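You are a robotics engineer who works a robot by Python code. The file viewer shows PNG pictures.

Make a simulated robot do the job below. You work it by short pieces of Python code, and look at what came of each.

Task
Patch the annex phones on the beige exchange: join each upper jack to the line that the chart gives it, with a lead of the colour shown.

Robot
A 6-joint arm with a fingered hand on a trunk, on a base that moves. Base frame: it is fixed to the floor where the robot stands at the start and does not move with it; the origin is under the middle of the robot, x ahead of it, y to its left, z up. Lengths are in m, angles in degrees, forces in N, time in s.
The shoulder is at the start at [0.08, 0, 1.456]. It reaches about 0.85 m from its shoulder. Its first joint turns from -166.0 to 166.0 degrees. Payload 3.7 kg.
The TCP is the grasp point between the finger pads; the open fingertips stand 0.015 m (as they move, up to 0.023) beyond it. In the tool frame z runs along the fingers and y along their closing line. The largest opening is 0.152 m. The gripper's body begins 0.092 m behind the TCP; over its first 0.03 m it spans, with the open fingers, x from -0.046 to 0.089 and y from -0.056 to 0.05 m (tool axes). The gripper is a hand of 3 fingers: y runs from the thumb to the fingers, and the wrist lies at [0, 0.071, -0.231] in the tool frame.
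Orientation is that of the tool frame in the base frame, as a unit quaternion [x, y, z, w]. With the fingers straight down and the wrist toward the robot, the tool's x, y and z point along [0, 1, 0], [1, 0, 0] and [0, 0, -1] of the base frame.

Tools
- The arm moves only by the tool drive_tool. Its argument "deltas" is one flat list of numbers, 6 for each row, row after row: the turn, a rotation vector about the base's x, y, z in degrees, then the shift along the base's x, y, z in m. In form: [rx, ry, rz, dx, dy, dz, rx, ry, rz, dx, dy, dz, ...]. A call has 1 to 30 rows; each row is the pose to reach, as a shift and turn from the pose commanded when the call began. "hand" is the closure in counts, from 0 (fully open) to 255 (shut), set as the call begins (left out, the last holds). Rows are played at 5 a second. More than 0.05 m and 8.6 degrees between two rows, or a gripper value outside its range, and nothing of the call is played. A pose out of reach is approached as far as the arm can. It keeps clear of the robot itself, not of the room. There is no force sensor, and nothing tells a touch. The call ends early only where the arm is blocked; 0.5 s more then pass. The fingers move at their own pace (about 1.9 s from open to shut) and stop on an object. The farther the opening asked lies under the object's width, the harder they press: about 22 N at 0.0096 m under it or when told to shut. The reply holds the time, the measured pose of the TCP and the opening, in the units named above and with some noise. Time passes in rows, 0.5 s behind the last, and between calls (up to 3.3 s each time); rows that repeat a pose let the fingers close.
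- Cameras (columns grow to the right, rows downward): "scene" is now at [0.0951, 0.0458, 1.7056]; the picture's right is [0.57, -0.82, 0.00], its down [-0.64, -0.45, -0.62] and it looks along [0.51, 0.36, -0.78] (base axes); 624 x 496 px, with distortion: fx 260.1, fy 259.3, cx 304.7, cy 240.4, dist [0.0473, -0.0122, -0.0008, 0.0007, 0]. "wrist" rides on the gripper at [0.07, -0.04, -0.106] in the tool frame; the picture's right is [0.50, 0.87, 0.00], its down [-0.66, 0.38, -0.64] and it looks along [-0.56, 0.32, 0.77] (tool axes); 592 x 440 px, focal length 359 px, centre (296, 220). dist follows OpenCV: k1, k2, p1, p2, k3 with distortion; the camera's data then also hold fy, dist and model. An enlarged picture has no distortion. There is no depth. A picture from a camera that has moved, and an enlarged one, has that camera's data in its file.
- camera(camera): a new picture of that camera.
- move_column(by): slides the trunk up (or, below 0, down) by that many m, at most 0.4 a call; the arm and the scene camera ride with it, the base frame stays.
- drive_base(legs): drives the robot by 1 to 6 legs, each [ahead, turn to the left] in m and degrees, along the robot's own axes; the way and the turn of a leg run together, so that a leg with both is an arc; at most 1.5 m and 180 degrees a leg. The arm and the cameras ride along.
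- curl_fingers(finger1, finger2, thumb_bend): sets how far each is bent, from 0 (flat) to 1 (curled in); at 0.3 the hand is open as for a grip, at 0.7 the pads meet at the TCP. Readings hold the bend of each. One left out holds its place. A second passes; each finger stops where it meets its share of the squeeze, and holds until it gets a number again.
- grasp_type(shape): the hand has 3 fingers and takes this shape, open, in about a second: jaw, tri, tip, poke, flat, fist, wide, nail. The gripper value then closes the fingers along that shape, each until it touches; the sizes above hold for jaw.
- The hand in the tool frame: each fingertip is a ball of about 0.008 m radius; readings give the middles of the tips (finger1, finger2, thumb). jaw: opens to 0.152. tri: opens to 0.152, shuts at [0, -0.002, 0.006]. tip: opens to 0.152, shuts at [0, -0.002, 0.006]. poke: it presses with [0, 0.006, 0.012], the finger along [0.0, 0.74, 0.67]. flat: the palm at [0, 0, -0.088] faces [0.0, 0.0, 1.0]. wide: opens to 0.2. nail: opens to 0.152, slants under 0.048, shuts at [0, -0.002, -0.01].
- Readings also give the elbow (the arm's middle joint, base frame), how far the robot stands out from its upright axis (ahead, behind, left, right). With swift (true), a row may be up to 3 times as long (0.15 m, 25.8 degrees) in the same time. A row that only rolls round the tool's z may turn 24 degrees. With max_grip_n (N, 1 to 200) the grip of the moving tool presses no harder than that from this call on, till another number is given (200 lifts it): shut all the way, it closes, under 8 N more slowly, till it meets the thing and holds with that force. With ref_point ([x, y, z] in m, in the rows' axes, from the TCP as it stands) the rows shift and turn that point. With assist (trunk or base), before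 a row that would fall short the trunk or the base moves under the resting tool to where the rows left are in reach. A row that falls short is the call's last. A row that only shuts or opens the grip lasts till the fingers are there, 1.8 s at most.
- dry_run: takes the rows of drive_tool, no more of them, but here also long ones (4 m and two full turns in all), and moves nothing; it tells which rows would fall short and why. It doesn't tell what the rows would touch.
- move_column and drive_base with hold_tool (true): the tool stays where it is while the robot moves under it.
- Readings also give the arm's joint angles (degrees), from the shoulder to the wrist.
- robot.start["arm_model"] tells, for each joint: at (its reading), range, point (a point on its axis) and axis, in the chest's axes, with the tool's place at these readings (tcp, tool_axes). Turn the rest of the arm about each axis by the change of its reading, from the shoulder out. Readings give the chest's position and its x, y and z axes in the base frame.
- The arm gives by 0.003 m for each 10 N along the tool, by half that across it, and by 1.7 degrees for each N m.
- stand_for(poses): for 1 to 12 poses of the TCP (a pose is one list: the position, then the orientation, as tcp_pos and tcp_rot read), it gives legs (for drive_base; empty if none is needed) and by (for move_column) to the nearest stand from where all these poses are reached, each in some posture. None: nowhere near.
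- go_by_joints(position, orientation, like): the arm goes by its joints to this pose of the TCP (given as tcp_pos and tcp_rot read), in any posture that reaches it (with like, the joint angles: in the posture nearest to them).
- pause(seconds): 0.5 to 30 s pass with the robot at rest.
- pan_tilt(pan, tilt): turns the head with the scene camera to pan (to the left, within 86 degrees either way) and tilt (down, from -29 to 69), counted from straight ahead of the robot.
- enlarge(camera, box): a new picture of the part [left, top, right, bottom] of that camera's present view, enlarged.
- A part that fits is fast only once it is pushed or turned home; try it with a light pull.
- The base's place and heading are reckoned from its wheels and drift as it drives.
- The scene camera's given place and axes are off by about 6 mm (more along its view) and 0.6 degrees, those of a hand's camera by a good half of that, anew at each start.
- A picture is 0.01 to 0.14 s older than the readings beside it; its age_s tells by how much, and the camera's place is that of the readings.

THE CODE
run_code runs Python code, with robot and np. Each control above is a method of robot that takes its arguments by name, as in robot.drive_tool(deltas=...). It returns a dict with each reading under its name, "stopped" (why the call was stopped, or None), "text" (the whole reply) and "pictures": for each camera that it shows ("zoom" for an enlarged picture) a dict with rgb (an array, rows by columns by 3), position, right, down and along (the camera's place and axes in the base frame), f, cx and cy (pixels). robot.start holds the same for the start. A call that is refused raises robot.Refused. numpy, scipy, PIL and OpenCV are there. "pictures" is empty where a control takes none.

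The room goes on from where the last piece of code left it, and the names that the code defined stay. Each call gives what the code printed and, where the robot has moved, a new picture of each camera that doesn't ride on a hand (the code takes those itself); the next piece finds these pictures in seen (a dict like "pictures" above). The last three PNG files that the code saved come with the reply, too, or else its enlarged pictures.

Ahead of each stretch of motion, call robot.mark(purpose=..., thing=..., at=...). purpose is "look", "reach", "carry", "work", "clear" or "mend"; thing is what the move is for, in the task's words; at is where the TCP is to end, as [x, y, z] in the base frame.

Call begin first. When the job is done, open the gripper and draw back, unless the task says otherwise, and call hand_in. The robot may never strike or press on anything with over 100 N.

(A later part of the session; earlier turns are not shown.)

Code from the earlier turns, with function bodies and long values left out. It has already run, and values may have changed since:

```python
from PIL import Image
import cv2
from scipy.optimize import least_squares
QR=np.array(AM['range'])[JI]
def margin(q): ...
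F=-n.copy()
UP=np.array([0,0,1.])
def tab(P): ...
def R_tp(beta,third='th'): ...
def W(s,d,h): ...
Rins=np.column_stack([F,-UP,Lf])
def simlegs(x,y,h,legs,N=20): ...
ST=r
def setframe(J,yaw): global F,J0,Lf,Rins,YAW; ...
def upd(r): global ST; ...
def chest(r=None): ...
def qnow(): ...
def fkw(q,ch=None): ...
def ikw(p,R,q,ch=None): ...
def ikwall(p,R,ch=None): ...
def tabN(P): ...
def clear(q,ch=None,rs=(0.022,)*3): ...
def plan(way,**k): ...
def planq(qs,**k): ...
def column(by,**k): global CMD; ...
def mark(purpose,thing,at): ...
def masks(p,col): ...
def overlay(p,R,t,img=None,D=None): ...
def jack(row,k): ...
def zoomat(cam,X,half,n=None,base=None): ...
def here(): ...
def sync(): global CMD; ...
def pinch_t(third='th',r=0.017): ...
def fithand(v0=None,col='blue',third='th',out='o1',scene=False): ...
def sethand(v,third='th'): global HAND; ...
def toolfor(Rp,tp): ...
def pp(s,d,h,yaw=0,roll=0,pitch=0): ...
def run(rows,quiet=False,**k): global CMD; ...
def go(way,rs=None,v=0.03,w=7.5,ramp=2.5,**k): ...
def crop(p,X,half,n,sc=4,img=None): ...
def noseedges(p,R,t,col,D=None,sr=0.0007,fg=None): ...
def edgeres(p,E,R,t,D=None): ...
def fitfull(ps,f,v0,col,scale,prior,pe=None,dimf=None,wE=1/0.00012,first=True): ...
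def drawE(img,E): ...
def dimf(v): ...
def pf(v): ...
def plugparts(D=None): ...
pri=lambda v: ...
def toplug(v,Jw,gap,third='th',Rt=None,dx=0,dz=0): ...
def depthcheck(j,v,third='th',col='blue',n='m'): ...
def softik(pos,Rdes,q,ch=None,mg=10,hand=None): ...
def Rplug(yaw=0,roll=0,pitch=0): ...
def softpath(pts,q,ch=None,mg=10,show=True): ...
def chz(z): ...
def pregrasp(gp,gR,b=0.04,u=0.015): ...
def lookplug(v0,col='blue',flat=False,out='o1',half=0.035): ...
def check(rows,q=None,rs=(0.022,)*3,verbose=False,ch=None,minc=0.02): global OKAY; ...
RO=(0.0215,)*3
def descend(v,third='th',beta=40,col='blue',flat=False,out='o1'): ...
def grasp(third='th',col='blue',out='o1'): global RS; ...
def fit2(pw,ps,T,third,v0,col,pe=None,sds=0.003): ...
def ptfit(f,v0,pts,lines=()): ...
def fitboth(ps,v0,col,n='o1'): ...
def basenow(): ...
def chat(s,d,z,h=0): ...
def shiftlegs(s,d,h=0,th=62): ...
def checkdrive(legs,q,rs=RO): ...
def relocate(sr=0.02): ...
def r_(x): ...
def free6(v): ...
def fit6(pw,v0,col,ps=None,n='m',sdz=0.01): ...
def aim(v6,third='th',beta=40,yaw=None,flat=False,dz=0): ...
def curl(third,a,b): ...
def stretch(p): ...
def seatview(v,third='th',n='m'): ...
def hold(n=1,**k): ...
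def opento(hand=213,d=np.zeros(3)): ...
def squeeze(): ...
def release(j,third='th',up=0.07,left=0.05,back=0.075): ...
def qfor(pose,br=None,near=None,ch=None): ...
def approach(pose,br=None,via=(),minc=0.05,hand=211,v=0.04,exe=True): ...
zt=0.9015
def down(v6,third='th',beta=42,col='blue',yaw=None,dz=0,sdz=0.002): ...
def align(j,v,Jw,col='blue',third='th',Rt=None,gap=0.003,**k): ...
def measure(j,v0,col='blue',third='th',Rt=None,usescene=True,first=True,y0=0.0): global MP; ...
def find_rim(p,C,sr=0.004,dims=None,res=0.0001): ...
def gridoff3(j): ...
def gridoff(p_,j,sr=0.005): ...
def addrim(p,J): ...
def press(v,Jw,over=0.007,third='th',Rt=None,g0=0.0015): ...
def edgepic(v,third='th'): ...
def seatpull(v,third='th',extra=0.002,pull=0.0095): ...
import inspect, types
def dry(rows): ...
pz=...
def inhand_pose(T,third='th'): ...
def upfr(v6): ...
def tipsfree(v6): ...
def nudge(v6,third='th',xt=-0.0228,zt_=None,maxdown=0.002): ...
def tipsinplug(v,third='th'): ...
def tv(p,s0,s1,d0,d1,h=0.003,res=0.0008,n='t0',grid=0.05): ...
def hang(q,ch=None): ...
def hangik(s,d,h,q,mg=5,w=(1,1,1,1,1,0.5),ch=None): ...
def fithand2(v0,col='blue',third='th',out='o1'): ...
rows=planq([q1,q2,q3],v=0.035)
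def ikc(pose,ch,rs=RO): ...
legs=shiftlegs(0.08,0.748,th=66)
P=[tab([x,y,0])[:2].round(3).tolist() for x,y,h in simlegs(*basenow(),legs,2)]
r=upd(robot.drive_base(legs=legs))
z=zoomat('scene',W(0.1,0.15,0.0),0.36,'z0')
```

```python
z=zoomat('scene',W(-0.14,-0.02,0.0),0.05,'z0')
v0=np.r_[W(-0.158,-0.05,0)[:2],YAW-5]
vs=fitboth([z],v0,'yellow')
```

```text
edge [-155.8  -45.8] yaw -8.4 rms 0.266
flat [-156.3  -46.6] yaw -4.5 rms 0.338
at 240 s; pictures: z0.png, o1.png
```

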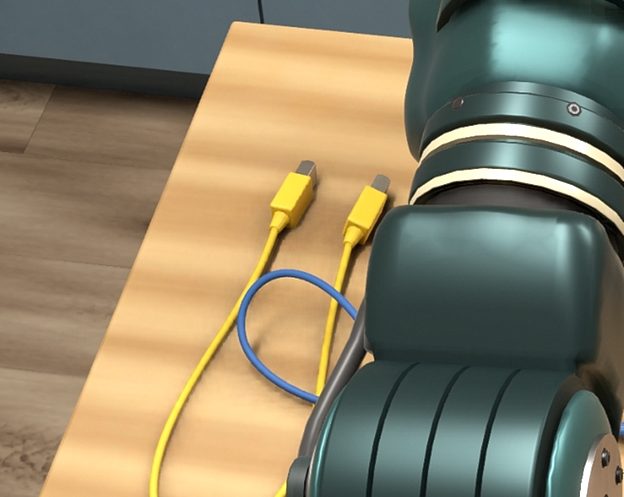

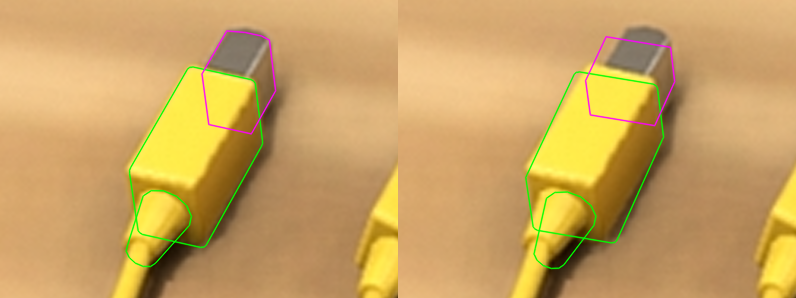

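```python
v6=np.r_[vs[0][:2],zt+0.0075,vs[0][2],0,0]
for z_ in (1.25,1.265,1.28):
    ch=chz(z_);g=aim(v6,'th',42);print(z_,'Y1',ikc(g,ch),'pre',ikc(pregrasp(*g,0.012,0.02),ch))
    for jj in ((0,7),(1,9),(0,6)):
        po=toplug(np.array([0,0,0,4,0,0.]),jack(*jj),-0.02);print('   ',jj,ikc(po,ch),clear(qfor(toplug(np.array([0,0,0,4,0,0.]),jack(*jj),0.01),ch=ch),ch,(0.014,0.014,0.001)))
```

```text
1.25 Y1 [] pre [[-30, 54, 38, -84, -38, -96], [-30, 54, 38, 96, 38, 84]]
    (0, 7) [[13, 25, 75, 61, -19, 30], [13, 25, 75, -119, 19, -150]] {'table': (0.004, 'fore'), 'exch': (0.03, 'tip'), 'chart': (0.312, 'fing'), 'plugs': (0.034, 'tip')}
    (1, 9) [[24, 33, 81, 53, -36, 43], [24, 33, 81, -127, 36, -137]] {'table': (0.031, 'elbow'), 'exch': (0.03, 'tip'), 'chart': (0.211, 'fing'), 'plugs': (0.034, 'tip')}
    (0, 6) [[7, 23, 77, 46, -15, 45], [7, 23, 77, -134, 15, -135]] {'table': (0.002, 'fore'), 'exch': (0.03, 'tip'), 'chart': (0.355, 'fing'), 'plugs': (0.08, 'tip')}
1.265 Y1 [] pre [[-30, 55, 33, -90, -38, -89], [-30, 55, 33, 90, 38, 91]]
    (0, 7) [[13, 25, 71, 70, -18, 21], [13, 25, 71, -110, 18, -159]] {'table': (0.009, 'fing'), 'exch': (0.03, 'tip'), 'chart': (0.312, 'fing'), 'plugs': (0.034, 'tip')}
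    (1, 9) [[24, 32, 79, 56, -34, 39], [24, 32, 79, -124, 34, -141]] {'table': (0.042, 'elbow'), 'exch': (0.03, 'tip'), 'chart': (0.211, 'fing'), 'plugs': (0.034, 'tip')}
    (0, 6) [[7, 23, 74, 56, -13, 34], [7, 23, 74, -123, 13, -146]] {'table': (0.009, 'fing'), 'exch': (0.03, 'tip'), 'chart': (0.355, 'fing'), 'plugs': (0.08, 'tip')}
1.28 Y1 [] pre [[-30, 57, 25, -97, -39, -80], [-30, 57, 25, 83, 39, 100]]
    (0, 7) [[13, 25, 68, 81, -17, 10], [13, 25, 68, -99, 17, -170]] {'table': (0.009, 'fing'), 'exch': (0.03, 'tip'), 'chart': (0.312, 'fing'), 'plugs': (0.034, 'tip')}
    (1, 9) [[24, 31, 76, 60, -33, 35], [24, 31, 76, -120, 32, -145]] {'table': (0.053, 'elbow'), 'exch': (0.03, 'tip'), 'chart': (0.211, 'fing'), 'plugs': (0.034, 'tip')}
    (0, 6) [[7, 23, 70, 70, -11, 20], [7, 23, 70, -110, 11, -160]] {'table': (0.009, 'fing'), 'exch': (0.03, 'tip'), 'chart': (0.355, 'fing'), 'plugs': (0.08, 'tip')}
at 240 s; pictures: none, as the robot has not moved
```

```python
for z_ in (1.22,1.25,1.27):
  for yw in (-8,-4):
   for b in (38,42):
    ch=chz(z_);g=aim(v6,'th',b,yaw=YAW+yw);q,e=ikw(*g,np.array([-30,54,38,96,38,84.]),ch);print(z_,yw,b,q.round(0),round(e,4),clear(q,ch,RO))
```

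```text
1.22 -8 38 [-29.  55.  33.  84.  38.  96.] 0.0 {'table': (-0.0, 'tip'), 'exch': (0.042, 'cam'), 'chart': (0.571, 'upper'), 'plugs': (0.394, 'cam')}
1.22 -8 42 [-29.  56.  33.  93.  37.  88.] 0.0 {'table': (-0.0, 'tip'), 'exch': (0.038, 'cam'), 'chart': (0.571, 'upper'), 'plugs': (0.393, 'cam')}
1.22 -4 38 [-28.  51.  41.  90.  32.  89.] 0.0 {'table': (-0.0, 'tip'), 'exch': (0.036, 'cam'), 'chart': (0.562, 'upper'), 'plugs': (0.389, 'cam')}
1.22 -4 42 [-28.  53.  41. 100.  32.  80.] 0.0 {'table': (-0.0, 'tip'), 'exch': (0.032, 'cam'), 'chart': (0.563, 'upper'), 'plugs': (0.389, 'cam')}
1.25 -8 38 [-29.  56.  24.  74.  39. 109.] 0.0028 {'table': (0.002, 'tip'), 'exch': (0.043, 'cam'), 'chart': (0.578, 'upper'), 'plugs': (0.393, 'cam')}
1.25 -8 42 [-29.  60.  18.  78.  38. 107.] 0.0021 {'table': (0.001, 'tip'), 'exch': (0.038, 'cam'), 'chart': (0.581, 'upper'), 'plugs': (0.393, 'cam')}
1.25 -4 38 [-28.  53.  30.  76.  33. 106.] 0.0 {'table': (-0.0, 'tip'), 'exch': (0.036, 'cam'), 'chart': (0.571, 'upper'), 'plugs': (0.389, 'cam')}
1.25 -4 42 [-28.  55.  30.  86.  32.  97.] 0.0 {'table': (-0.0, 'tip'), 'exch': (0.032, 'cam'), 'chart': (0.571, 'upper'), 'plugs': (0.389, 'cam')}
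1.27 -8 38 [-29.  60.  12.  64.  40. 122.] 0.0269 {'table': (0.004, 'tip'), 'exch': (0.046, 'cam'), 'chart': (0.587, 'upper'), 'plugs': (0.395, 'cam')}
1.27 -8 42 [-29.  59.  16.  72.  37. 113.] 0.0258 {'table': (0.006, 'tip'), 'exch': (0.04, 'cam'), 'chart': (0.584, 'upper'), 'plugs': (0.394, 'cam')}
1.27 -4 38 [-28.  59.  12.  60.  37. 125.] 0.0065 {'table': (0.001, 'tip'), 'exch': (0.037, 'cam'), 'chart': (0.581, 'upper'), 'plugs': (0.389, 'cam')}
1.27 -4 42 [-28.  57.  20.  74.  33. 110.] 0.0022 {'table': (0.001, 'tip'), 'exch': (0.032, 'cam'), 'chart': (0.577, 'upper'), 'plugs': (0.389, 'cam')}
at 240 s; pictures: none, as the robot has not moved
```

```python
zc=chest()[0][2];dz=1.22-zc
gp,gR=aim(v6,'th',42,yaw=YAW-6);pg=pregrasp(gp,gR,0.008,0.02)
qe,e=ikw(*pg,np.array([-30,54,38,96,38,84.]),chz(1.22));print(qe,e,clear(qe,chz(1.22),RO))
q0=qnow();up_=(pg[0]-UP*dz,pg[1])
Qm=[]
for t in (0.35,0.7):
    q=q0+(qe-q0)*t;Qm.append(q);print(tabN(fkw(q)[0]).round(3))
rows=planq(Qm+[qe],v=0.04);check(rows,rs=RO);assert OKAY and dry(rows)
mark('reach','yellow lead',gp);run(rows,hand=211)
column(dz);sync()
pz=zoomat('wrist',v6[:3],0.04,'w1');vs=fitboth([pz],vs[0],'yellow')
```

```text
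[-28.7304  52.4757  47.1149 106.7215  36.5424  70.896 ] 5.953987646027384e-07 {'table': (0.025, 'tip'), 'exch': (0.038, 'cam'), 'chart': (0.566, 'upper'), 'plugs': (0.396, 'cam')}
[-0.026  0.043  0.237]
[-0.093 -0.015  0.187]
BAD ['exch'] rows 11 ikerr 0.0000 margin 5 (0, 3) maxstep 11 q_end [-29.  52.  47. 107.  37.  71.] {'exch': (-0.002, 'tip', 5)}
Traceback (most recent call last):
  File "code154", line 8, in <module>
    rows=planq(Qm+[qe],v=0.04);check(rows,rs=RO);assert OKAY and dry(rows)
                                                        ^^^^^^^^^^^^^^^^^^
AssertionError
at 240 s; pictures: none, as the robot has not moved
```

```python
def viaq(q,P,ch=None,w=(.2,.2,.2,1,1,1),mg=3):
    return least_squares(lambda x:np.r_[(fkw(x,ch)[0]-P)*1000,(x-q)*np.array(w)],np.clip(q,QR[:,0]+mg+.1,QR[:,1]-mg-.1),bounds=(QR[:,0]+mg,QR[:,1]-mg)).x
Qm=[viaq(q0+(qe-q0)*0.3,W(-0.085,0.095,0.27)),viaq(q0+(qe-q0)*0.68,W(-0.145,0.02,0.20))]
rows=planq(Qm+[qe],v=0.04);check(rows,rs=RO,minc=0.05);assert OKAY and dry(rows)
mark('reach','yellow lead',gp);run(rows,hand=211)
column(dz);sync()
pz=zoomat('wrist',v6[:3],0.04,'w1');vs=fitboth([pz],vs[0],'yellow')
```

```text
OK [] rows 11 ikerr 0.0000 margin 5 (0, 3) maxstep 15 q_end [-29.  52.  47. 107.  37.  71.] {'exch': (0.047, 'cam', 10)}
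t 243.2 stop None tcp(s,d,h) [-156.8  -34.2  156.5] err(s,d,h) [ 0.7 -0.9  2. ] rot err [ 0.13  0.09 -0.06] q [-28.6  52.8  47.  107.1  36.6  70.6] chest z 1.3285 w 0.0264 r [22.2 21.8 21.3] bend [0.63, 0.63, 0.63]
t 245.1 stop None tcp(s,d,h) [-157.8  -33.8   50.4] err(s,d,h) [-0.3 -0.4  1.6] rot err [ 0.06  0.02 -0.09] q [-28.6  53.   46.2 106.2  36.4  71.8] chest z 1.2228 w 0.0264 r [22.2 21.8 21.3] bend [0.63, 0.63, 0.63]
sync [-0.8 -1.1 -1.2] [0.15 0.05 0.01]
edge [-156.2  -48.1] yaw -8.9 rms 0.226
flat [-156.3  -49.3] yaw -10.0 rms 0.284
at 245 s; pictures: scene, w1.png, o1.png
```

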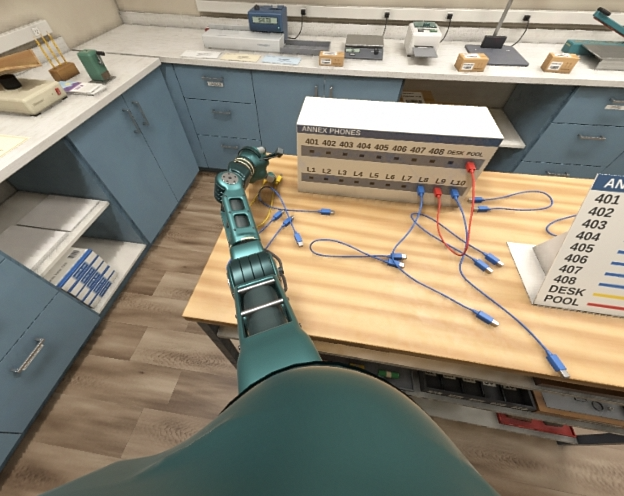

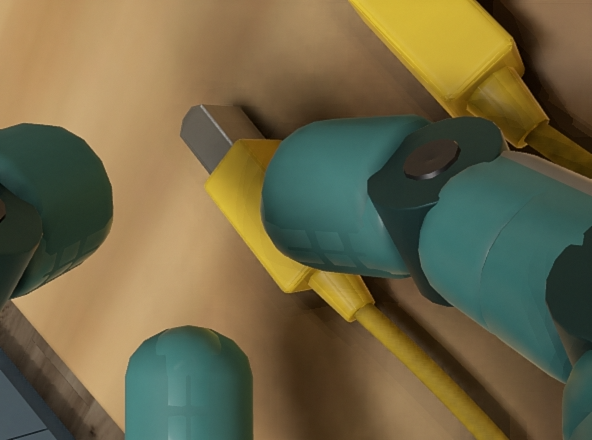

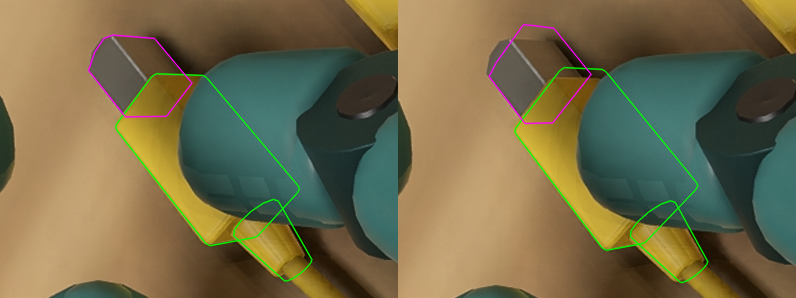

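```python
v6=np.r_[vs[0][:2],zt+0.0075,vs[0][2],0,0]
def down2(v6,third='th',beta=42,col='blue',yaw=None,dz=0):
    gp,gR=aim(v6,third,beta,yaw,dz=dz);rows=plan([(gp,gR)],v=0.012,ramp=1.5);check(rows,rs=RO,minc=-0.003);assert OKAY and dry(rows)
    run(rows);pw=zoomat('wrist',v6[:3],0.032);v=fit6(pw,v6,col,sdz=0.002);tipsfree(v);return v
v6=down2(v6,'th',42,'yellow',yaw=YAW-6.5)
```

```text
OK [] rows 4 ikerr 0.0000 margin 19 (0, 4) maxstep 7 q_end [-28.  57.  32.  92.  35.  89.] {'table': (-0.0, 'tip', 3), 'exch': (0.035, 'cam', 2)}
t 246.2 stop None tcp(s,d,h) [-155.5  -42.4   21.9] err(s,d,h) [ 1.8 -0.8  1.3] rot err [-0.36 -0.1  -0.04] q [-28.3  56.2  33.3  92.6  34.9  87.9] chest z 1.2228 w 0.0264 r [22.2 21.8 21.3] bend [0.63, 0.63, 0.63]
centre [-158.   -50.2    6.9] yaw -10.2 pitch -1.2 roll -0.9 rms 0.232
lowest body, nose mm -1.0 1.3
tips [[-22.2, -22.1, 2.5], [-24.6, 16.0, 3.2], [-1.0, -1.1, 26.2]] h [np.float64(9.5), np.float64(9.6), np.float64(33.3)]
at 246 s; pictures: scene, m.png
```

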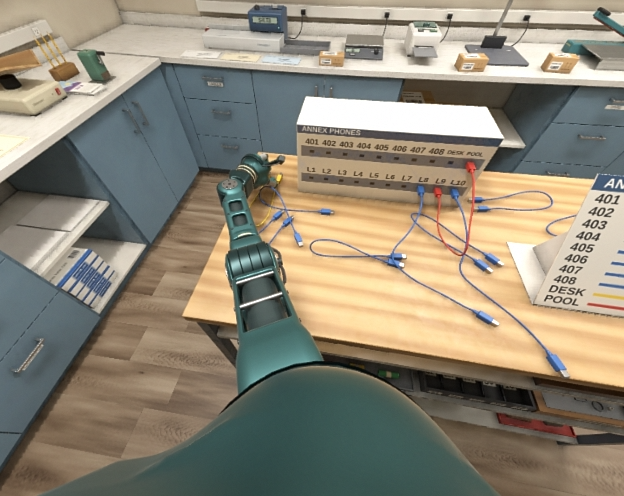

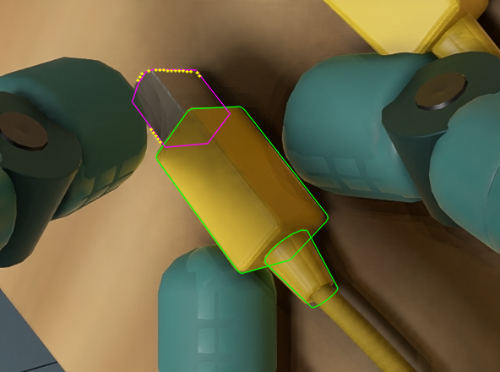

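```python
nudge(v6,'th',maxdown=0.002)
squeeze()
vh=fithand2(np.zeros(6),'yellow','th')
```

```text
nudge [ 0.6  3.  -2. ]
t 249.8 stop None tcp(s,d,h) [-159.1  -42.6   20.4] err(s,d,h) [1.1 0.1 1.8] rot err [-0.29 -0.17 -0.01] q [-28.6  56.8  32.5  92.2  35.2  88.3] chest z 1.2191 w 0.0048 r [15.  12.8  1.6] bend [0.67, 0.68, 0.71]
[[0.0132, 0.0071, 0.0055], [-0.0116, 0.0055, 0.0061], [0.0006, -0.0015, 0.0037]]
in hand [ 0.4 -1.6 -0.4] [-2.5 -3.2 -0.4] rms 0.25
tips in plug frame [[-20.6, -11.6, 4.4], [-20.5, 13.3, 5.4], [-16.9, 1.2, 12.1]]
at 250 s; pictures: scene, o1.png
```

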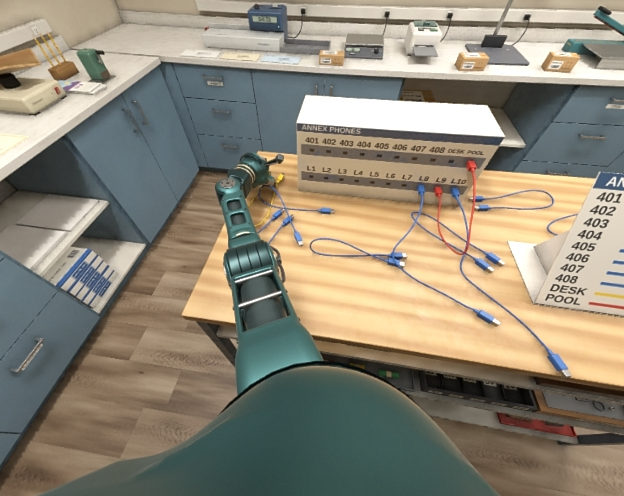

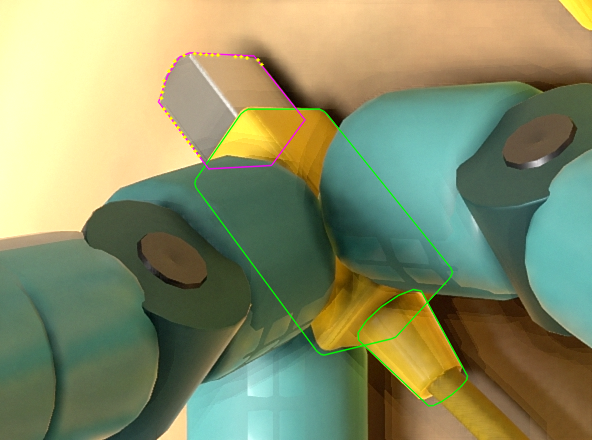

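```python
RS=(0.0145,0.013,0.001);sethand(vh,'th')
mark('carry','yellow lead to L7',toplug(vh,jack(0,7),0.009)[0])
sync();column(1.30-chest()[0][2]);sync()
Q=softpath([(-0.185,-0.025,0.15,0,0,-3),(-0.215,0.02,0.27,5,0,-8),(-0.225,0.03,0.40,8,0,-15),(-0.22,0.03,0.47,8,0,-20)],qnow(),mg=4)
rows=planq(Q,v=0.03);check(rows,rs=RS);assert OKAY and dry(rows)
run(rows);sync()
z=zoomat('scene',W(-0.13,0.1,0.05),0.2,'z0')
```

```text
sync [ 1.6 -0.6  1.5] [-0.38 -0.14 -0.07]
t 251.3 stop None tcp(s,d,h) [-159.4  -43.7   99.5] err(s,d,h) [-0.8 -0.4 -1.6] rot err [0.02 0.04 0.02] q [-28.6  57.1  31.4  91.3  35.1  89.4] chest z 1.3001 w 0.0056 r [15.  12.8  1.1] bend [0.67, 0.68, 0.75]
sync [-1.3  0.4 -3.8] [0.   0.13 0.13]
[-185.  -25.  150.] q [-31.  46.  66. 120.  35.  54.] dev 3 wrist [-0.18  0.22  0.25]
[-215.   20.  270.] q [-34.  47.  88. 140.  45.  28.] dev 1 wrist [-0.19  0.27  0.35]
[-225.   30.  400.] q [-35.  57.  93. 149.  50.  15.] dev 1 wrist [-0.18  0.29  0.45]
[-220.   30.  470.] q [-34.  63.  92. 151.  50.  12.] dev 0 wrist [-0.17  0.29  0.5 ]
OK [] rows 17 ikerr 0.0000 margin 5 (13, 4) maxstep 13 q_end [-34.  63.  92. 151.  50.  12.] {'table': (0.076, 'tip', 0), 'exch': (0.039, 'cam', 0)}
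t 255.2 stop None tcp(s,d,h) [-216.4   54.8  479.1] err(s,d,h) [1.9 0.8 3.5] rot err [ 0.31 -0.1  -0.09] q [-34.1  63.4  92.3 151.   50.2  11.6] chest z 1.3001 w 0.0047 r [15.  11.6  1.1] bend [0.67, 0.68, 0.73]
sync [ 1.6 -0.2  3.9] [ 0.33  0.   -0.06]
at 255 s; pictures: scene, z0.png
```

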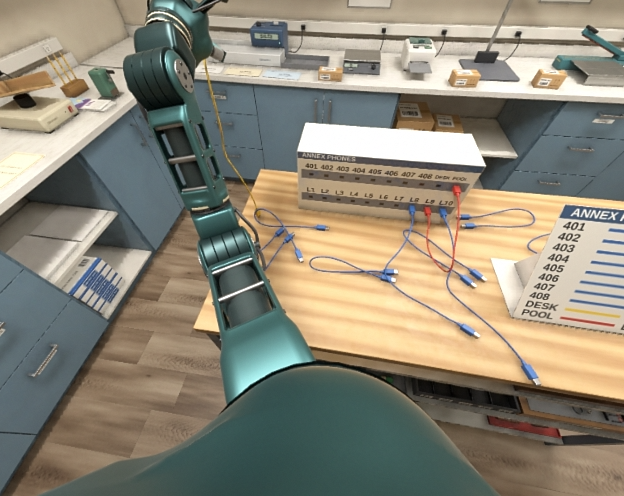

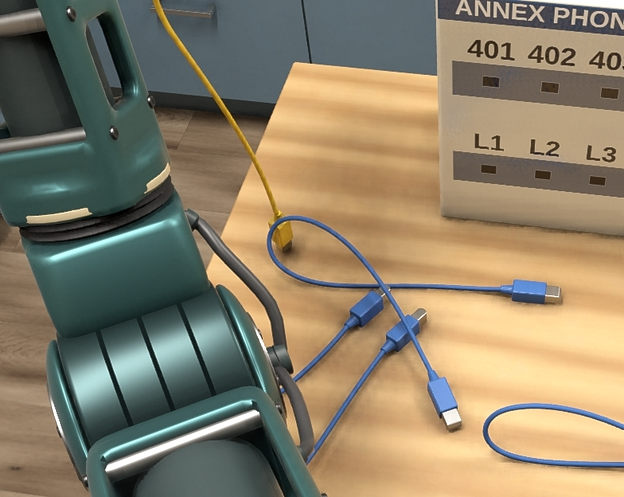

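```python
vh=fithand2(vh,'yellow','th');sethand(vh,'th');q0=qnow();print(tabN(hang(q0)))
qa=hangik(-0.19,0.11,0.065,q0)
qb=hangik(0.0,0.22,0.07,qa)
qc=hangik(0.215,0.325,0.03,np.r_[qb[:3],120,48,-20])
qd=hangik(0.215,0.33,-0.005,qc)
pre=toplug(vh,jack(0,7),0.009);print(ikc(pre,None));qe=qfor(pre,-1)
Q2=[qd]
for t,(s,d,h) in zip((0.2,0.5,0.8),((0.165,0.295,-0.06),(0.12,0.235,-0.14),(0.115,0.17,-0.22))):
    g=qd.copy();g[3:]=qd[3:]+(np.array([125,35,10])-qd[3:])*t;g[:3]=Q2[-1][:3];Q2.append(hangik(s,d,h,g))
Q2+=softpath([(0.22,0.085,0.15,-5,45,0),(0.265,0.045,0.085,0,85,0)],Q2[-1],mg=5)
print(qe)
```

```text
in hand [ 0.3 -2.3 -2.2] [ 20.2  -1.2 -15.8] rms 0.50
tips in plug frame [[-21.5, -10.8, 2.9], [-21.0, 11.5, 10.9], [-23.4, -0.9, 13.2]]
[-0.2045  0.1076  0.0073]
q [-33.  68.  93. 151.  48.  12.] hang [-0.19   0.11   0.065] plug [-0.202  0.033  0.53 ] yaw 9 pitch -4 elbow [-0.09  0.4   0.3 ] wrist [-0.16  0.3   0.54]
q [-30.  53. 127. 133.  50. -17.] hang [-0.    0.22  0.07] plug [0.03  0.153 0.554] yaw -24 pitch -21 elbow [-0.06  0.42  0.22] wrist [-0.08  0.39  0.48]
q [ -9.  44. 136. 112.  50. -28.] hang [0.215 0.325 0.03 ] plug [0.283 0.301 0.516] yaw -70 pitch -22 elbow [0.05 0.41 0.18] wrist [0.04 0.38 0.44]
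q [ -9.  37. 138. 110.  50. -28.] hang [ 0.215  0.33  -0.005] plug [0.283 0.305 0.48 ] yaw -70 pitch -21 elbow [0.05 0.44 0.15] wrist [0.04 0.38 0.41]
[[23, 21, 72, 93, -43, 15], [23, 21, 72, -87, 43, -165]]
q [-16.  29. 138. 113.  50. -18.] hang [ 0.165  0.295 -0.06 ] plug [0.226 0.252 0.42 ] yaw -55 pitch -17 elbow [0.03 0.48 0.12] wrist [0.01 0.39 0.36]
q [-17.  21. 131. 120.  46.  -3.] hang [ 0.12   0.235 -0.14 ] plug [0.167 0.174 0.332] yaw -38 pitch -10 elbow [0.04 0.52 0.09] wrist [-0.    0.38  0.31]
q [-12.  20. 118. 126.  39.  10.] hang [ 0.115  0.17  -0.22 ] plug [0.154 0.102 0.242] yaw -30 pitch -1 elbow [0.06 0.53 0.09] wrist [0.01 0.33 0.26]
[220.  85. 150.] q [ 16.   8. 106.  92. -20.  65.] dev 7 wrist [0.18 0.35 0.14]
[265.  45.  85.] q [ 23.  16.  86.  84. -41.  33.] dev 1 wrist [0.24 0.31 0.1 ]
[ 23.1681  20.9149  72.0567  93.1508 -42.8067  15.0005]
at 256 s; pictures: o1.png
```

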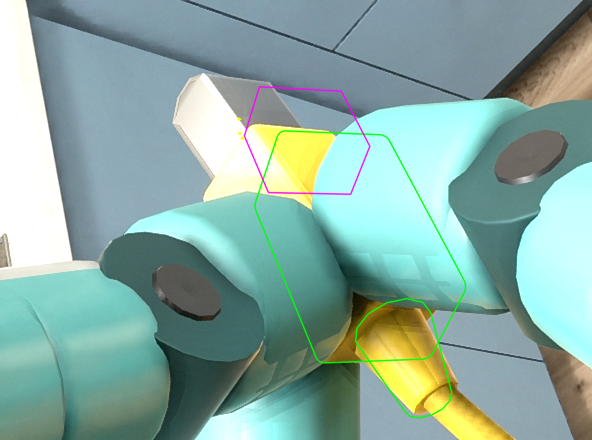

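```python
_masks0=masks if '_masks0' not in globals() else _masks0
def masks(p,col):
    m,fing=_masks0(p,col)
    if col=='yellow':
        im=cv2.GaussianBlur(p['rgb'].astype('f4'),(0,0),0.8)+1;R_,G_,B_=im[...,0],im[...,1],im[...,2];sg=lambda x:1/(1+np.exp(-np.clip(x,-30,30)))
        if YBRIGHT: m=np.maximum(m,sg(((G_-B_)/G_-0.16)/0.03)*sg((R_-240)/4)*sg((G_/R_-0.86)/0.02))
    return m,fing
YBRIGHT=True
vh=fithand2(np.array([0.0005,-0.0015,-0.0008,0,-3,0]),'yellow','th')
```

```text
in hand [ 0.6 -2.  -2.5] [ 20.6  -1.4 -18.3] rms 0.51
tips in plug frame [[-21.8, -11.0, 2.5], [-21.4, 10.9, 11.5], [-23.8, -1.6, 13.3]]
at 256 s; pictures: o1.png
```

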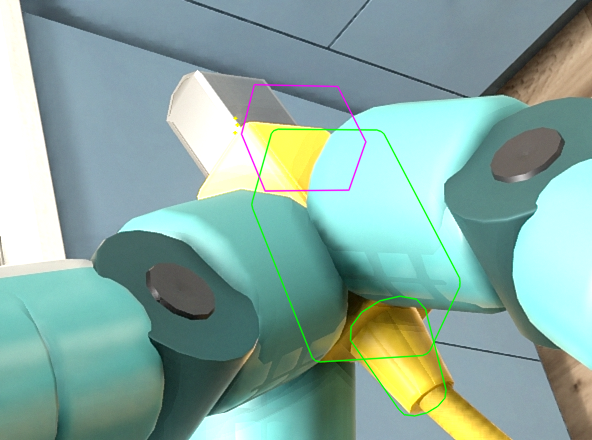

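```python
v0=np.array([0.0005,-0.0015,-0.0008,0,-3,0]);T=here();f_=inhand_pose(T,'th');R_,t_=f_(v0);pw=zoomat('wrist',t_-R_[:,0]*0.010,0.026)
m,fg=masks(pw,'yellow')
for u,v in ((240,170),(225,180),(290,150),(200,120),(250,105),(390,340),(20,200)): print((u,v),pw['rgb'][v,u],round(float(m[v,u]),2),fg[v,u])
Image.fromarray(np.hstack([overlay(pw,R_,t_),np.dstack([m*255,fg*255,m*0]).astype('u1')])).save('o1.png')
```

```text
(240, 170) [229 217 124] 0.08 False
(225, 180) [226 210 111] 0.04 False
(290, 150) [167 138  43] 0.82 False
(200, 120) [137 135 129] 0.0 False
(250, 105) [68 70 70] 0.0 False
(390, 340) [111  90  22] 0.96 False
(20, 200) [178 173 160] 0.0 False
at 256 s; pictures: o1.png
```

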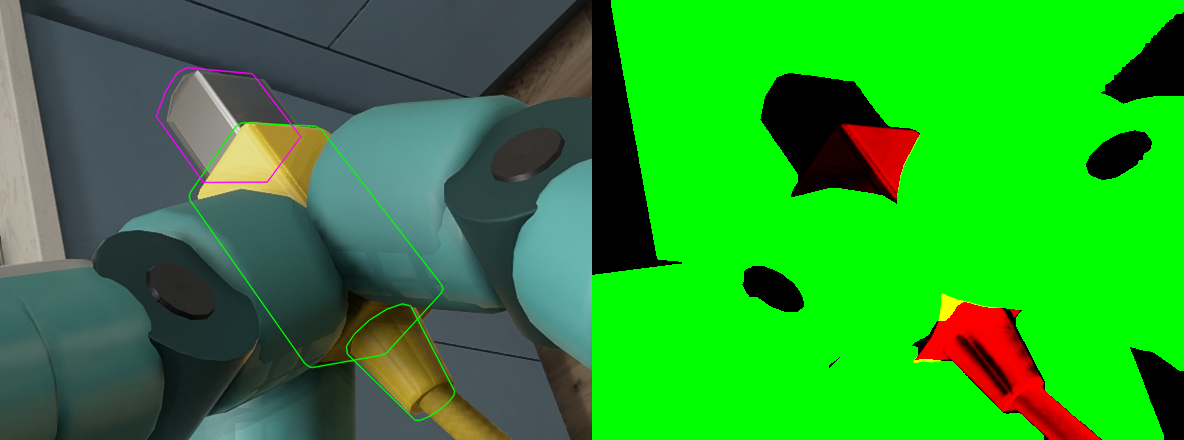

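```python
def masks(p,col):
    m,fing=_masks0(p,col)
    if col=='yellow':
        im=cv2.GaussianBlur(p['rgb'].astype('f4'),(0,0),0.8)+1;R_,G_,B_=im[...,0],im[...,1],im[...,2];sg=lambda x:1/(1+np.exp(-np.clip(x,-30,30)))
        m=np.maximum(m,sg(((G_-B_)/G_-0.34)/0.025)*sg((G_/R_-0.875)/0.012)*sg((R_/G_-0.97)/0.02))
    return m,fing
vh=fithand2(np.array([0.0005,-0.0015,-0.0012,2,-3,0]),'yellow','th')
if abs(vh[3])>9 or abs(vh[5])>6: vh=np.array([0.0005,-0.0015,-0.0012,2,-3,0])
sethand(vh,'th');q0=qnow();print(tabN(hang(q0)))
qa=hangik(-0.19,0.11,0.065,q0)
qb=hangik(0.0,0.22,0.07,qa)
qc=hangik(0.215,0.325,0.03,np.r_[qb[:3],120,48,-20])
qd=hangik(0.215,0.33,-0.005,qc)
pre=toplug(vh,jack(0,7),0.009);print(ikc(pre,None));qe=qfor(pre,-1)
Q2=[qd]
for t,(s,d,h) in zip((0.2,0.5,0.8),((0.165,0.295,-0.06),(0.12,0.235,-0.14),(0.115,0.17,-0.22))):
    g=qd.copy();g[3:]=qd[3:]+(np.array([115,30,20])-qd[3:])*t;g[:3]=Q2[-1][:3];Q2.append(hangik(s,d,h,g))
qx=Q2[-1]
for t,P in ((0.5,(0.215,0.08,0.15)),(0.85,(0.262,0.042,0.082))):
    g=qx+(qe-qx)*t;p_,R_,_=fkw(g);Q2.append(viaq(g,W(*P)-R_@HAND[0]));print(Q2[-1].round(0))
Q2.append(qe)
rows=planq([qa,qb,qc],v=0.025,w=5,ramp=4);check(rows,rs=RS);print(dry(rows))
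```

```text
in hand [ 2.2 -0.1 -3.4] [ 2.5 -2.5  0.3] rms 0.22
tips in plug frame [[-22.6, -13.1, 7.7], [-22.2, 10.6, 8.9], [-22.5, -0.6, 15.1]]
[-0.21    0.1028 -0.0082]
q [-33.  68.  95. 150.  49.  11.] hang [-0.19   0.11   0.065] plug [-0.198  0.039  0.552] yaw 6 pitch -24 elbow [-0.09  0.4   0.3 ] wrist [-0.15  0.3   0.54]
q [-32.  55. 126. 132.  50. -22.] hang [-0.    0.22  0.07] plug [0.021 0.163 0.573] yaw -20 pitch -39 elbow [-0.07  0.42  0.23] wrist [-0.09  0.39  0.49]
q [-11.  46. 136. 111.  50. -30.] hang [0.215 0.325 0.03 ] plug [0.269 0.298 0.533] yaw -63 pitch -40 elbow [0.03 0.41 0.19] wrist [0.03 0.38 0.45]
q [-12.  39. 138. 110.  50. -30.] hang [ 0.215  0.33  -0.005] plug [0.268 0.3   0.497] yaw -60 pitch -38 elbow [0.04 0.43 0.16] wrist [0.03 0.39 0.42]
[[12, 19, 75, 67, -16, 23], [12, 19, 74, -113, 16, -157]]
q [-18.  31. 138. 110.  50. -19.] hang [ 0.165  0.295 -0.06 ] plug [0.212 0.251 0.438] yaw -47 pitch -34 elbow [0.02 0.48 0.12] wrist [-0.01  0.4   0.37]
q [-19.  22. 132. 115.  44.  -0.] hang [ 0.12   0.235 -0.14 ] plug [0.156 0.178 0.354] yaw -32 pitch -30 elbow [0.03 0.52 0.09] wrist [-0.01  0.38  0.31]
q [-13.  19. 119. 117.  35.  17.] hang [ 0.115  0.17  -0.22 ] plug [0.144 0.105 0.267] yaw -24 pitch -24 elbow [0.05 0.53 0.09] wrist [0.01 0.34 0.26]
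[-1. 12. 96. 92. 10. 20.]
[ 9. 16. 80. 74. -8. 22.]
OK [] rows 28 ikerr 0.0000 margin 5 (0, 4) maxstep 4 q_end [-11.  46. 136. 111.  50. -30.] {}
True
at 256 s; pictures: scene, o1.png
```

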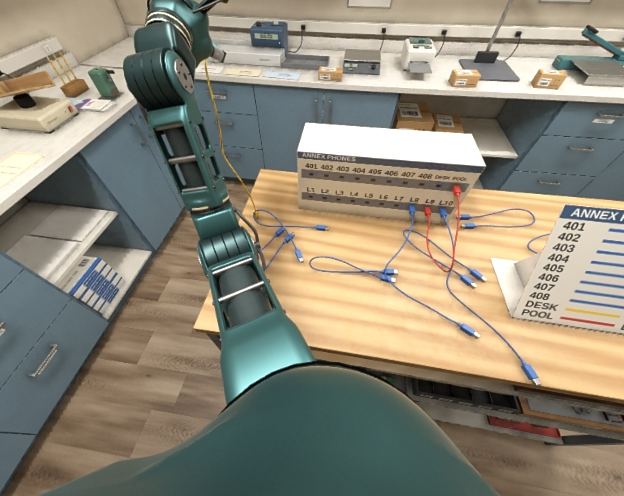

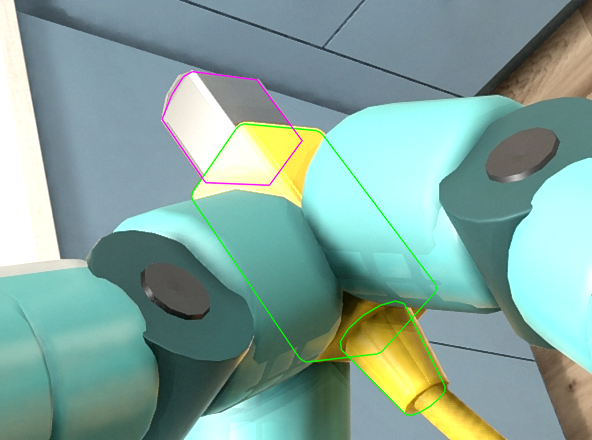

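```python
vh=np.array([0.0012,-0.001,-0.002,3,-2.5,0]);sethand(vh,'th');qe=qfor(toplug(vh,jack(0,7),0.010),-1);Q2[-1]=qe
rows=planq([qa,qb,qc],v=0.03,w=5.5,ramp=4);check(rows,rs=RS);assert OKAY and dry(rows);run(rows)
z=zoomat('scene',W(0.15,0.28,0.03),0.2,'z0')
for vv,ww in ((0.03,6.5),(0.032,7),(0.034,7.5)):
    rows=planq(Q2,v=vv,w=ww,ramp=3);check(rows,rs=RS)
    if OKAY and len(rows)<=30 and dry(rows): break
else: raise RuntimeError('no path')
run(rows);sync()
j=(0,7);vh,Jw,T=measure(j,vh,'yellow','th',y0=-0.001)
z=zoomat('scene',W(0.15,0.24,0.0),0.24,'z1')
```

```text
OK [] rows 25 ikerr 0.0000 margin 5 (0, 4) maxstep 4 q_end [-11.  46. 136. 111.  50. -30.] {}
t 261.5 stop None tcp(s,d,h) [242.  304.  529.7] err(s,d,h) [ 1.2  0.3 -0.4] rot err [-0.06  0.22  0.02] q [-11.5  45.6 136.3 111.5  50.1 -30.7] chest z 1.3002 w 0.0043 r [15.  11.5  1.1] bend [0.67, 0.69, 0.72]
OK [] rows 27 ikerr 0.0000 margin 5 (4, 4) maxstep 6 q_end [ 13.  19.  74.  68. -17.  22.] {'table': (0.011, 'fing', 25), 'exch': (0.031, 'fing', 26), 'plugs': (0.036, 'tip', 26)}
t 267.9 stop None tcp(s,d,h) [260.   45.5  59.4] err(s,d,h) [-0.  -0.2 -2. ] rot err [ 0.09  0.03 -0.05] q [ 12.7  19.5  74.1  68.7 -16.7  21.8] chest z 1.3002 w 0.004 r [14.7 11.5  2.1] bend [0.67, 0.69, 0.73]
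sync [-1.5 -0.5 -2.2] [ 0.2   0.15 -0.13]
grid [((0, 5), 0.25, [-1.0, 0.1]), ((0, 6), 0.37, [-0.5, 0.1]), ((0, 7), 0.28, [0.4, 0.1])] offset(right,nearer,up) [-1.4  1.7  1.2]
inhand [ 6.3  3.8 -9.7] [ 3.5 -3.6 -1. ] rms 0.43 nE [20, 9]
tip-jack (right,gap,up) [ 8.1  3.  -7.3] rot(F,up,left) [-0.8 -0.6 -1. ]
at 268 s; pictures: scene, z0.png, m.png, z1.png
```

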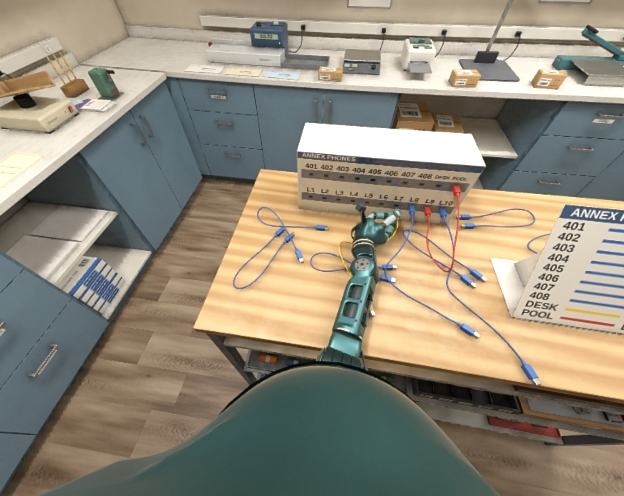

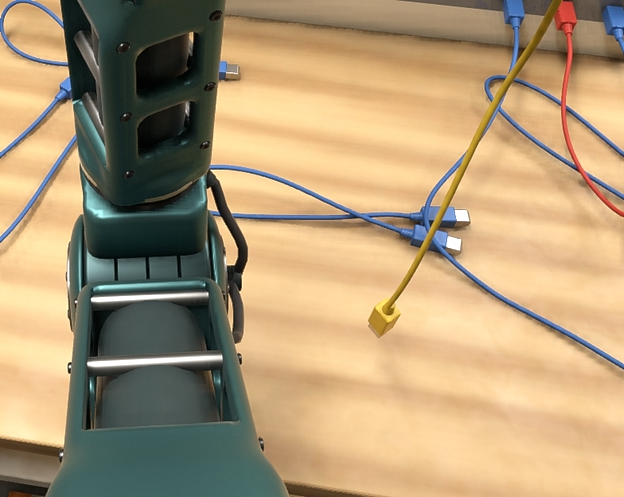

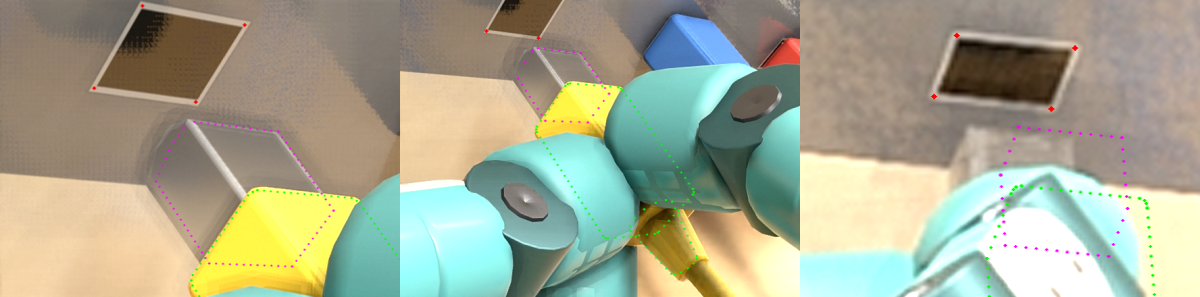

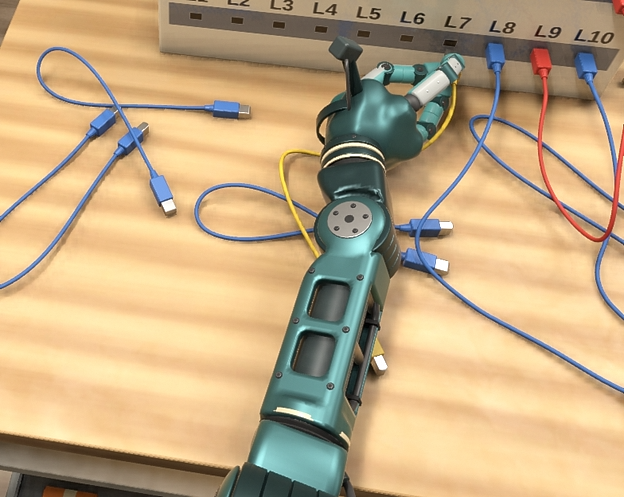

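```python
pw=MP['pw'];m,fg=masks(pw,'yellow');f_=MP['f'];v0=np.array([0.0015,-0.001,-0.0025,4,-2.5,0])
for u,v in ((270,150),(120,220),(400,340),(420,380),(60,120),(500,420)): print((u,v),pw['rgb'][v,u],round(float(m[v,u]),2),fg[v,u])
Image.fromarray(np.hstack([overlay(pw,*f_(v0)),np.dstack([m*255,fg*255,m*0]).astype('u1')])).save('o1.png')
Image.fromarray(overlay(MP['pc'],*f_(v0))).save('o2.png')
```

```text
(270, 150) [214 186  60] 0.79 False
(120, 220) [113  95  69] 0.0 False
(400, 340) [69 54 12] 0.97 False
(420, 380) [82 62 14] 0.97 False
(60, 120) [122 105  83] 0.0 False
(500, 420) [161 130  91] 0.0 False
at 268 s; pictures: o1.png, o2.png
```

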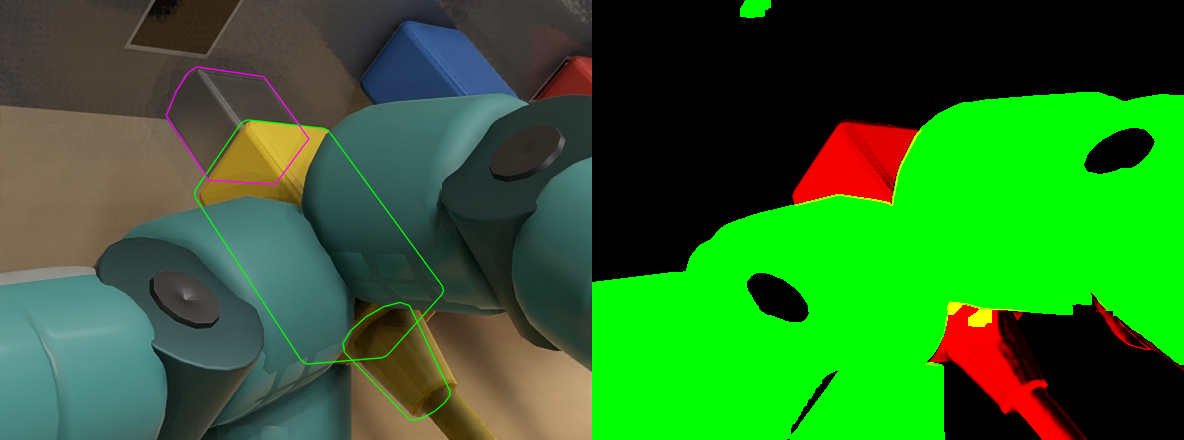

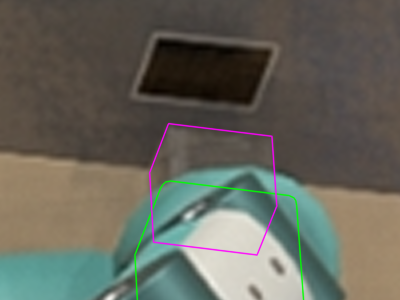

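```python
for u,v in ((425,335),(438,355),(450,340),(470,345),(420,305)): print((u,v),pw['rgb'][v,u],round(float(m[v,u]),2))
def masks(p,col):
    m,fing=_masks0(p,col)
    if col=='yellow':
        im=cv2.GaussianBlur(p['rgb'].astype('f4'),(0,0),0.8)+1;R_,G_,B_=im[...,0],im[...,1],im[...,2];sg=lambda x:1/(1+np.exp(-np.clip(x,-30,30)))
        m=np.maximum(sg(((G_-B_)/G_-0.52)/0.025)*sg((R_/G_-0.97)/0.02),sg(((G_-B_)/G_-0.34)/0.025)*sg((G_/R_-0.875)/0.012)*sg((R_/G_-0.97)/0.02))
    return m,fing
def ymid(third):
    tp=np.array(ST['fingertips']);idx=[i for i,k in enumerate(('f1','f2','th')) if k!=third]
    return float((R_tp(40,third).T@(tp[idx].mean(0)-pinch_t(third)))[1])
src=inspect.getsource(measure).replace('y0=0.0','y0=None,wy=0.0002').replace("T=here();f=","y0=ymid(third) if y0 is None else y0\n    T=here();f=",1).replace('(v[1]-y0)/0.0005','(v[1]-y0)/wy')
open('lib6.py','w').write(src);exec(src)
print(ymid('th'))
vh,Jw,T=measure(j,v0,'yellow','th',first=False);tipsinplug(vh)
```

```text
(425, 335) [131 111  54] 0.07
(438, 355) [157 131  60] 0.1
(450, 340) [85 64 42] 0.0
(470, 345) [82 62 40] 0.0
(420, 305) [43 58 46] 0.0
-0.001549999999999998
grid [((0, 5), 0.25, [-1.0, 0.1]), ((0, 6), 0.37, [-0.5, 0.1]), ((0, 7), 0.28, [0.4, 0.1])] offset(right,nearer,up) [-1.4  1.7  1.2]
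inhand [ 0.8 -1.5 -2.6] [ 3.5 -1.8 -0.5] rms 0.23 nE [36, 27]
tip-jack (right,gap,up) [ 0.8  8.4 -3.3] rot(F,up,left) [-0.3 -0.6  0.8]
tips in plug frame [[-21.3, -11.5, 6.9], [-21.8, 11.4, 8.1], [-22.5, 1.1, 13.4]]
at 268 s; pictures: m.png
```

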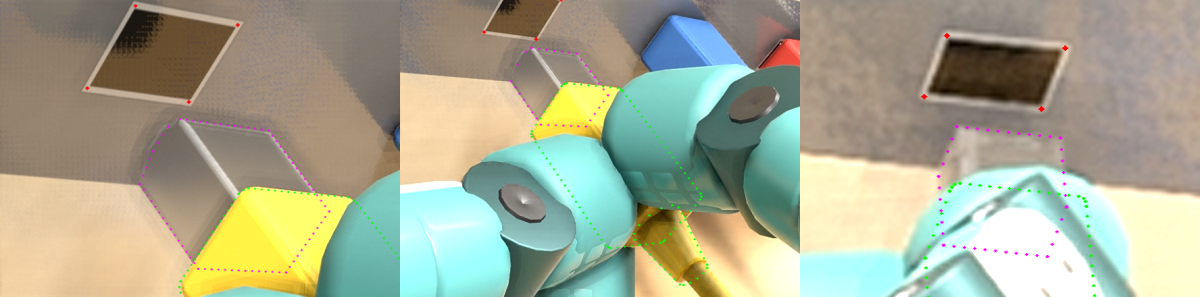

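```python
vh,Jw,T=align(j,vh,Jw,'yellow','th');tipsinplug(vh)
```

```text
OK [] rows 3 ikerr 0.0000 margin 71 (2, 2) maxstep 3 q_end [ 13.  20.  73.  74. -17.  17.] {'table': (0.009, 'fing', 0), 'exch': (0.026, 'tip', 2), 'plugs': (0.037, 'tip', 0)}
sync [ 0.7 -0.4  1. ] [-0.15 -0.15  0.11]
grid [((0, 5), 0.25, [-0.1, 1.2]), ((0, 6), 0.48, [-0.1, 1.2]), ((0, 7), 0.27, [0.3, 1.3])] offset(right,nearer,up) [-0.3  0.6  1.7]
inhand [ 1.  -1.4 -2.7] [ 3.8 -1.7 -0.6] rms 0.25 nE [30, 7]
tip-jack (right,gap,up) [-0.2  3.5  0.5] rot(F,up,left) [-0.2 -0.2 -0.1]
tips in plug frame [[-21.6, -11.6, 7.1], [-22.0, 11.3, 8.3], [-22.7, 1.0, 13.6]]
at 269 s; pictures: scene, m.png
```

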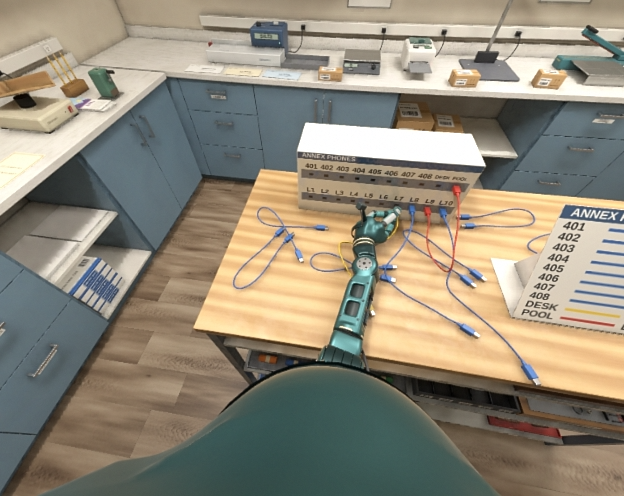

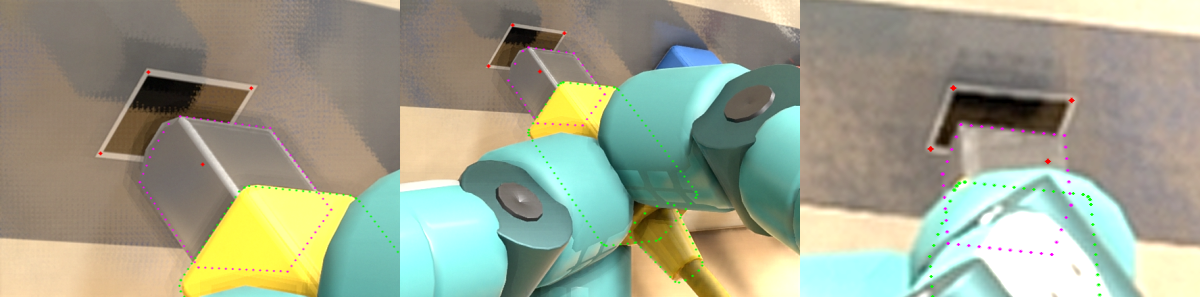

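```python
press(vh,Jw,0.007,'th')
```

```text
OK [] rows 8 ikerr 0.0000 margin 63 (7, 2) maxstep 2 q_end [ 12.  25.  65.  83. -16.   7.] {'table': (0.011, 'fing', 0), 'exch': (0.001, 'tip', 7), 'plugs': (0.036, 'tip', 0)}
t 270.7 stop None tcp(s,d,h) [256.8  20.1  63. ] err(s,d,h) [-2.2  4.2  0.4] rot err [-0.17  0.11 -0.41] q [ 11.9  24.5  65.9  81.8 -15.5   8.5] chest z 1.2997 w 0.0038 r [13.8 11.5  4.7] bend [0.68, 0.69, 0.73]
body front (if unslipped) depth -3.0 lag [-2.4  3.4  0.6] tips [[0.012, 0.0068, 0.0048], [-0.0099, 0.0059, 0.0051], [0.0002, 0.0047, -0.0006]]
at 271 s; pictures: scene, m.png
```

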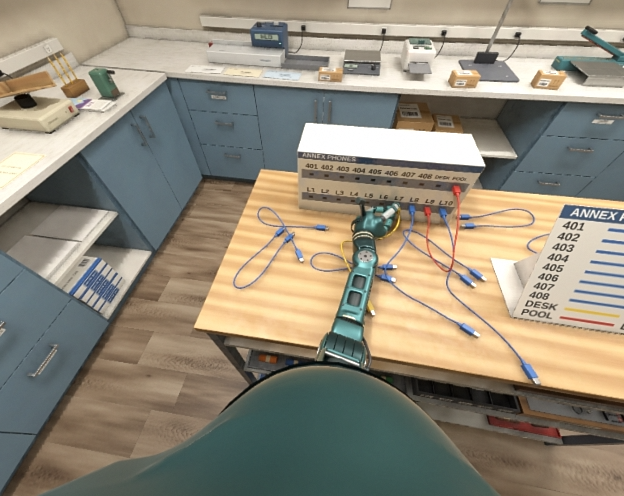

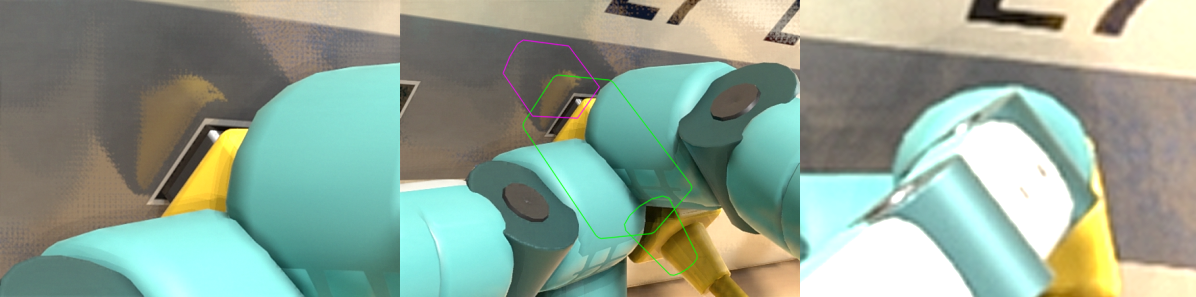

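```python
J=jack(0,7)
pw=zoomat('wrist',J-F*0.015,0.03);ps=crop(zoomat('scene',J-F*0.02,0.03),J-F*0.02,110,None,2.7)
ow=gridoff3(j);Jw=J+ow
def inj(g): return Rins,Jw-F*g
a=stretch(pw)['rgb'].copy();b=ps['rgb'].copy()
a=overlay(pw,*inj(0.003),img=a);b=overlay(ps,*inj(0.003),img=b)
Image.fromarray(np.hstack([a[:440],b[:440]])).save('m.png')
T=here();print([ (Rins.T@(T[0]+T[1]@x-Jw)*1000).round(1) for x in np.array(ST['fingertips'])])
```

```text
grid [((0, 5), 0.49, [-0.0, 1.7]), ((0, 6), 0.48, [0.4, 1.6]), ((1, 9), 0.23, [3.0, 2.6])] offset(right,nearer,up) [-0.3  0.9  2.4]
[array([-18.2, -10.4,   9.8]), array([-18.1,  11.5,  10.5]), array([-21.6,   1.2,  14.8])]
at 271 s; pictures: m.png
```

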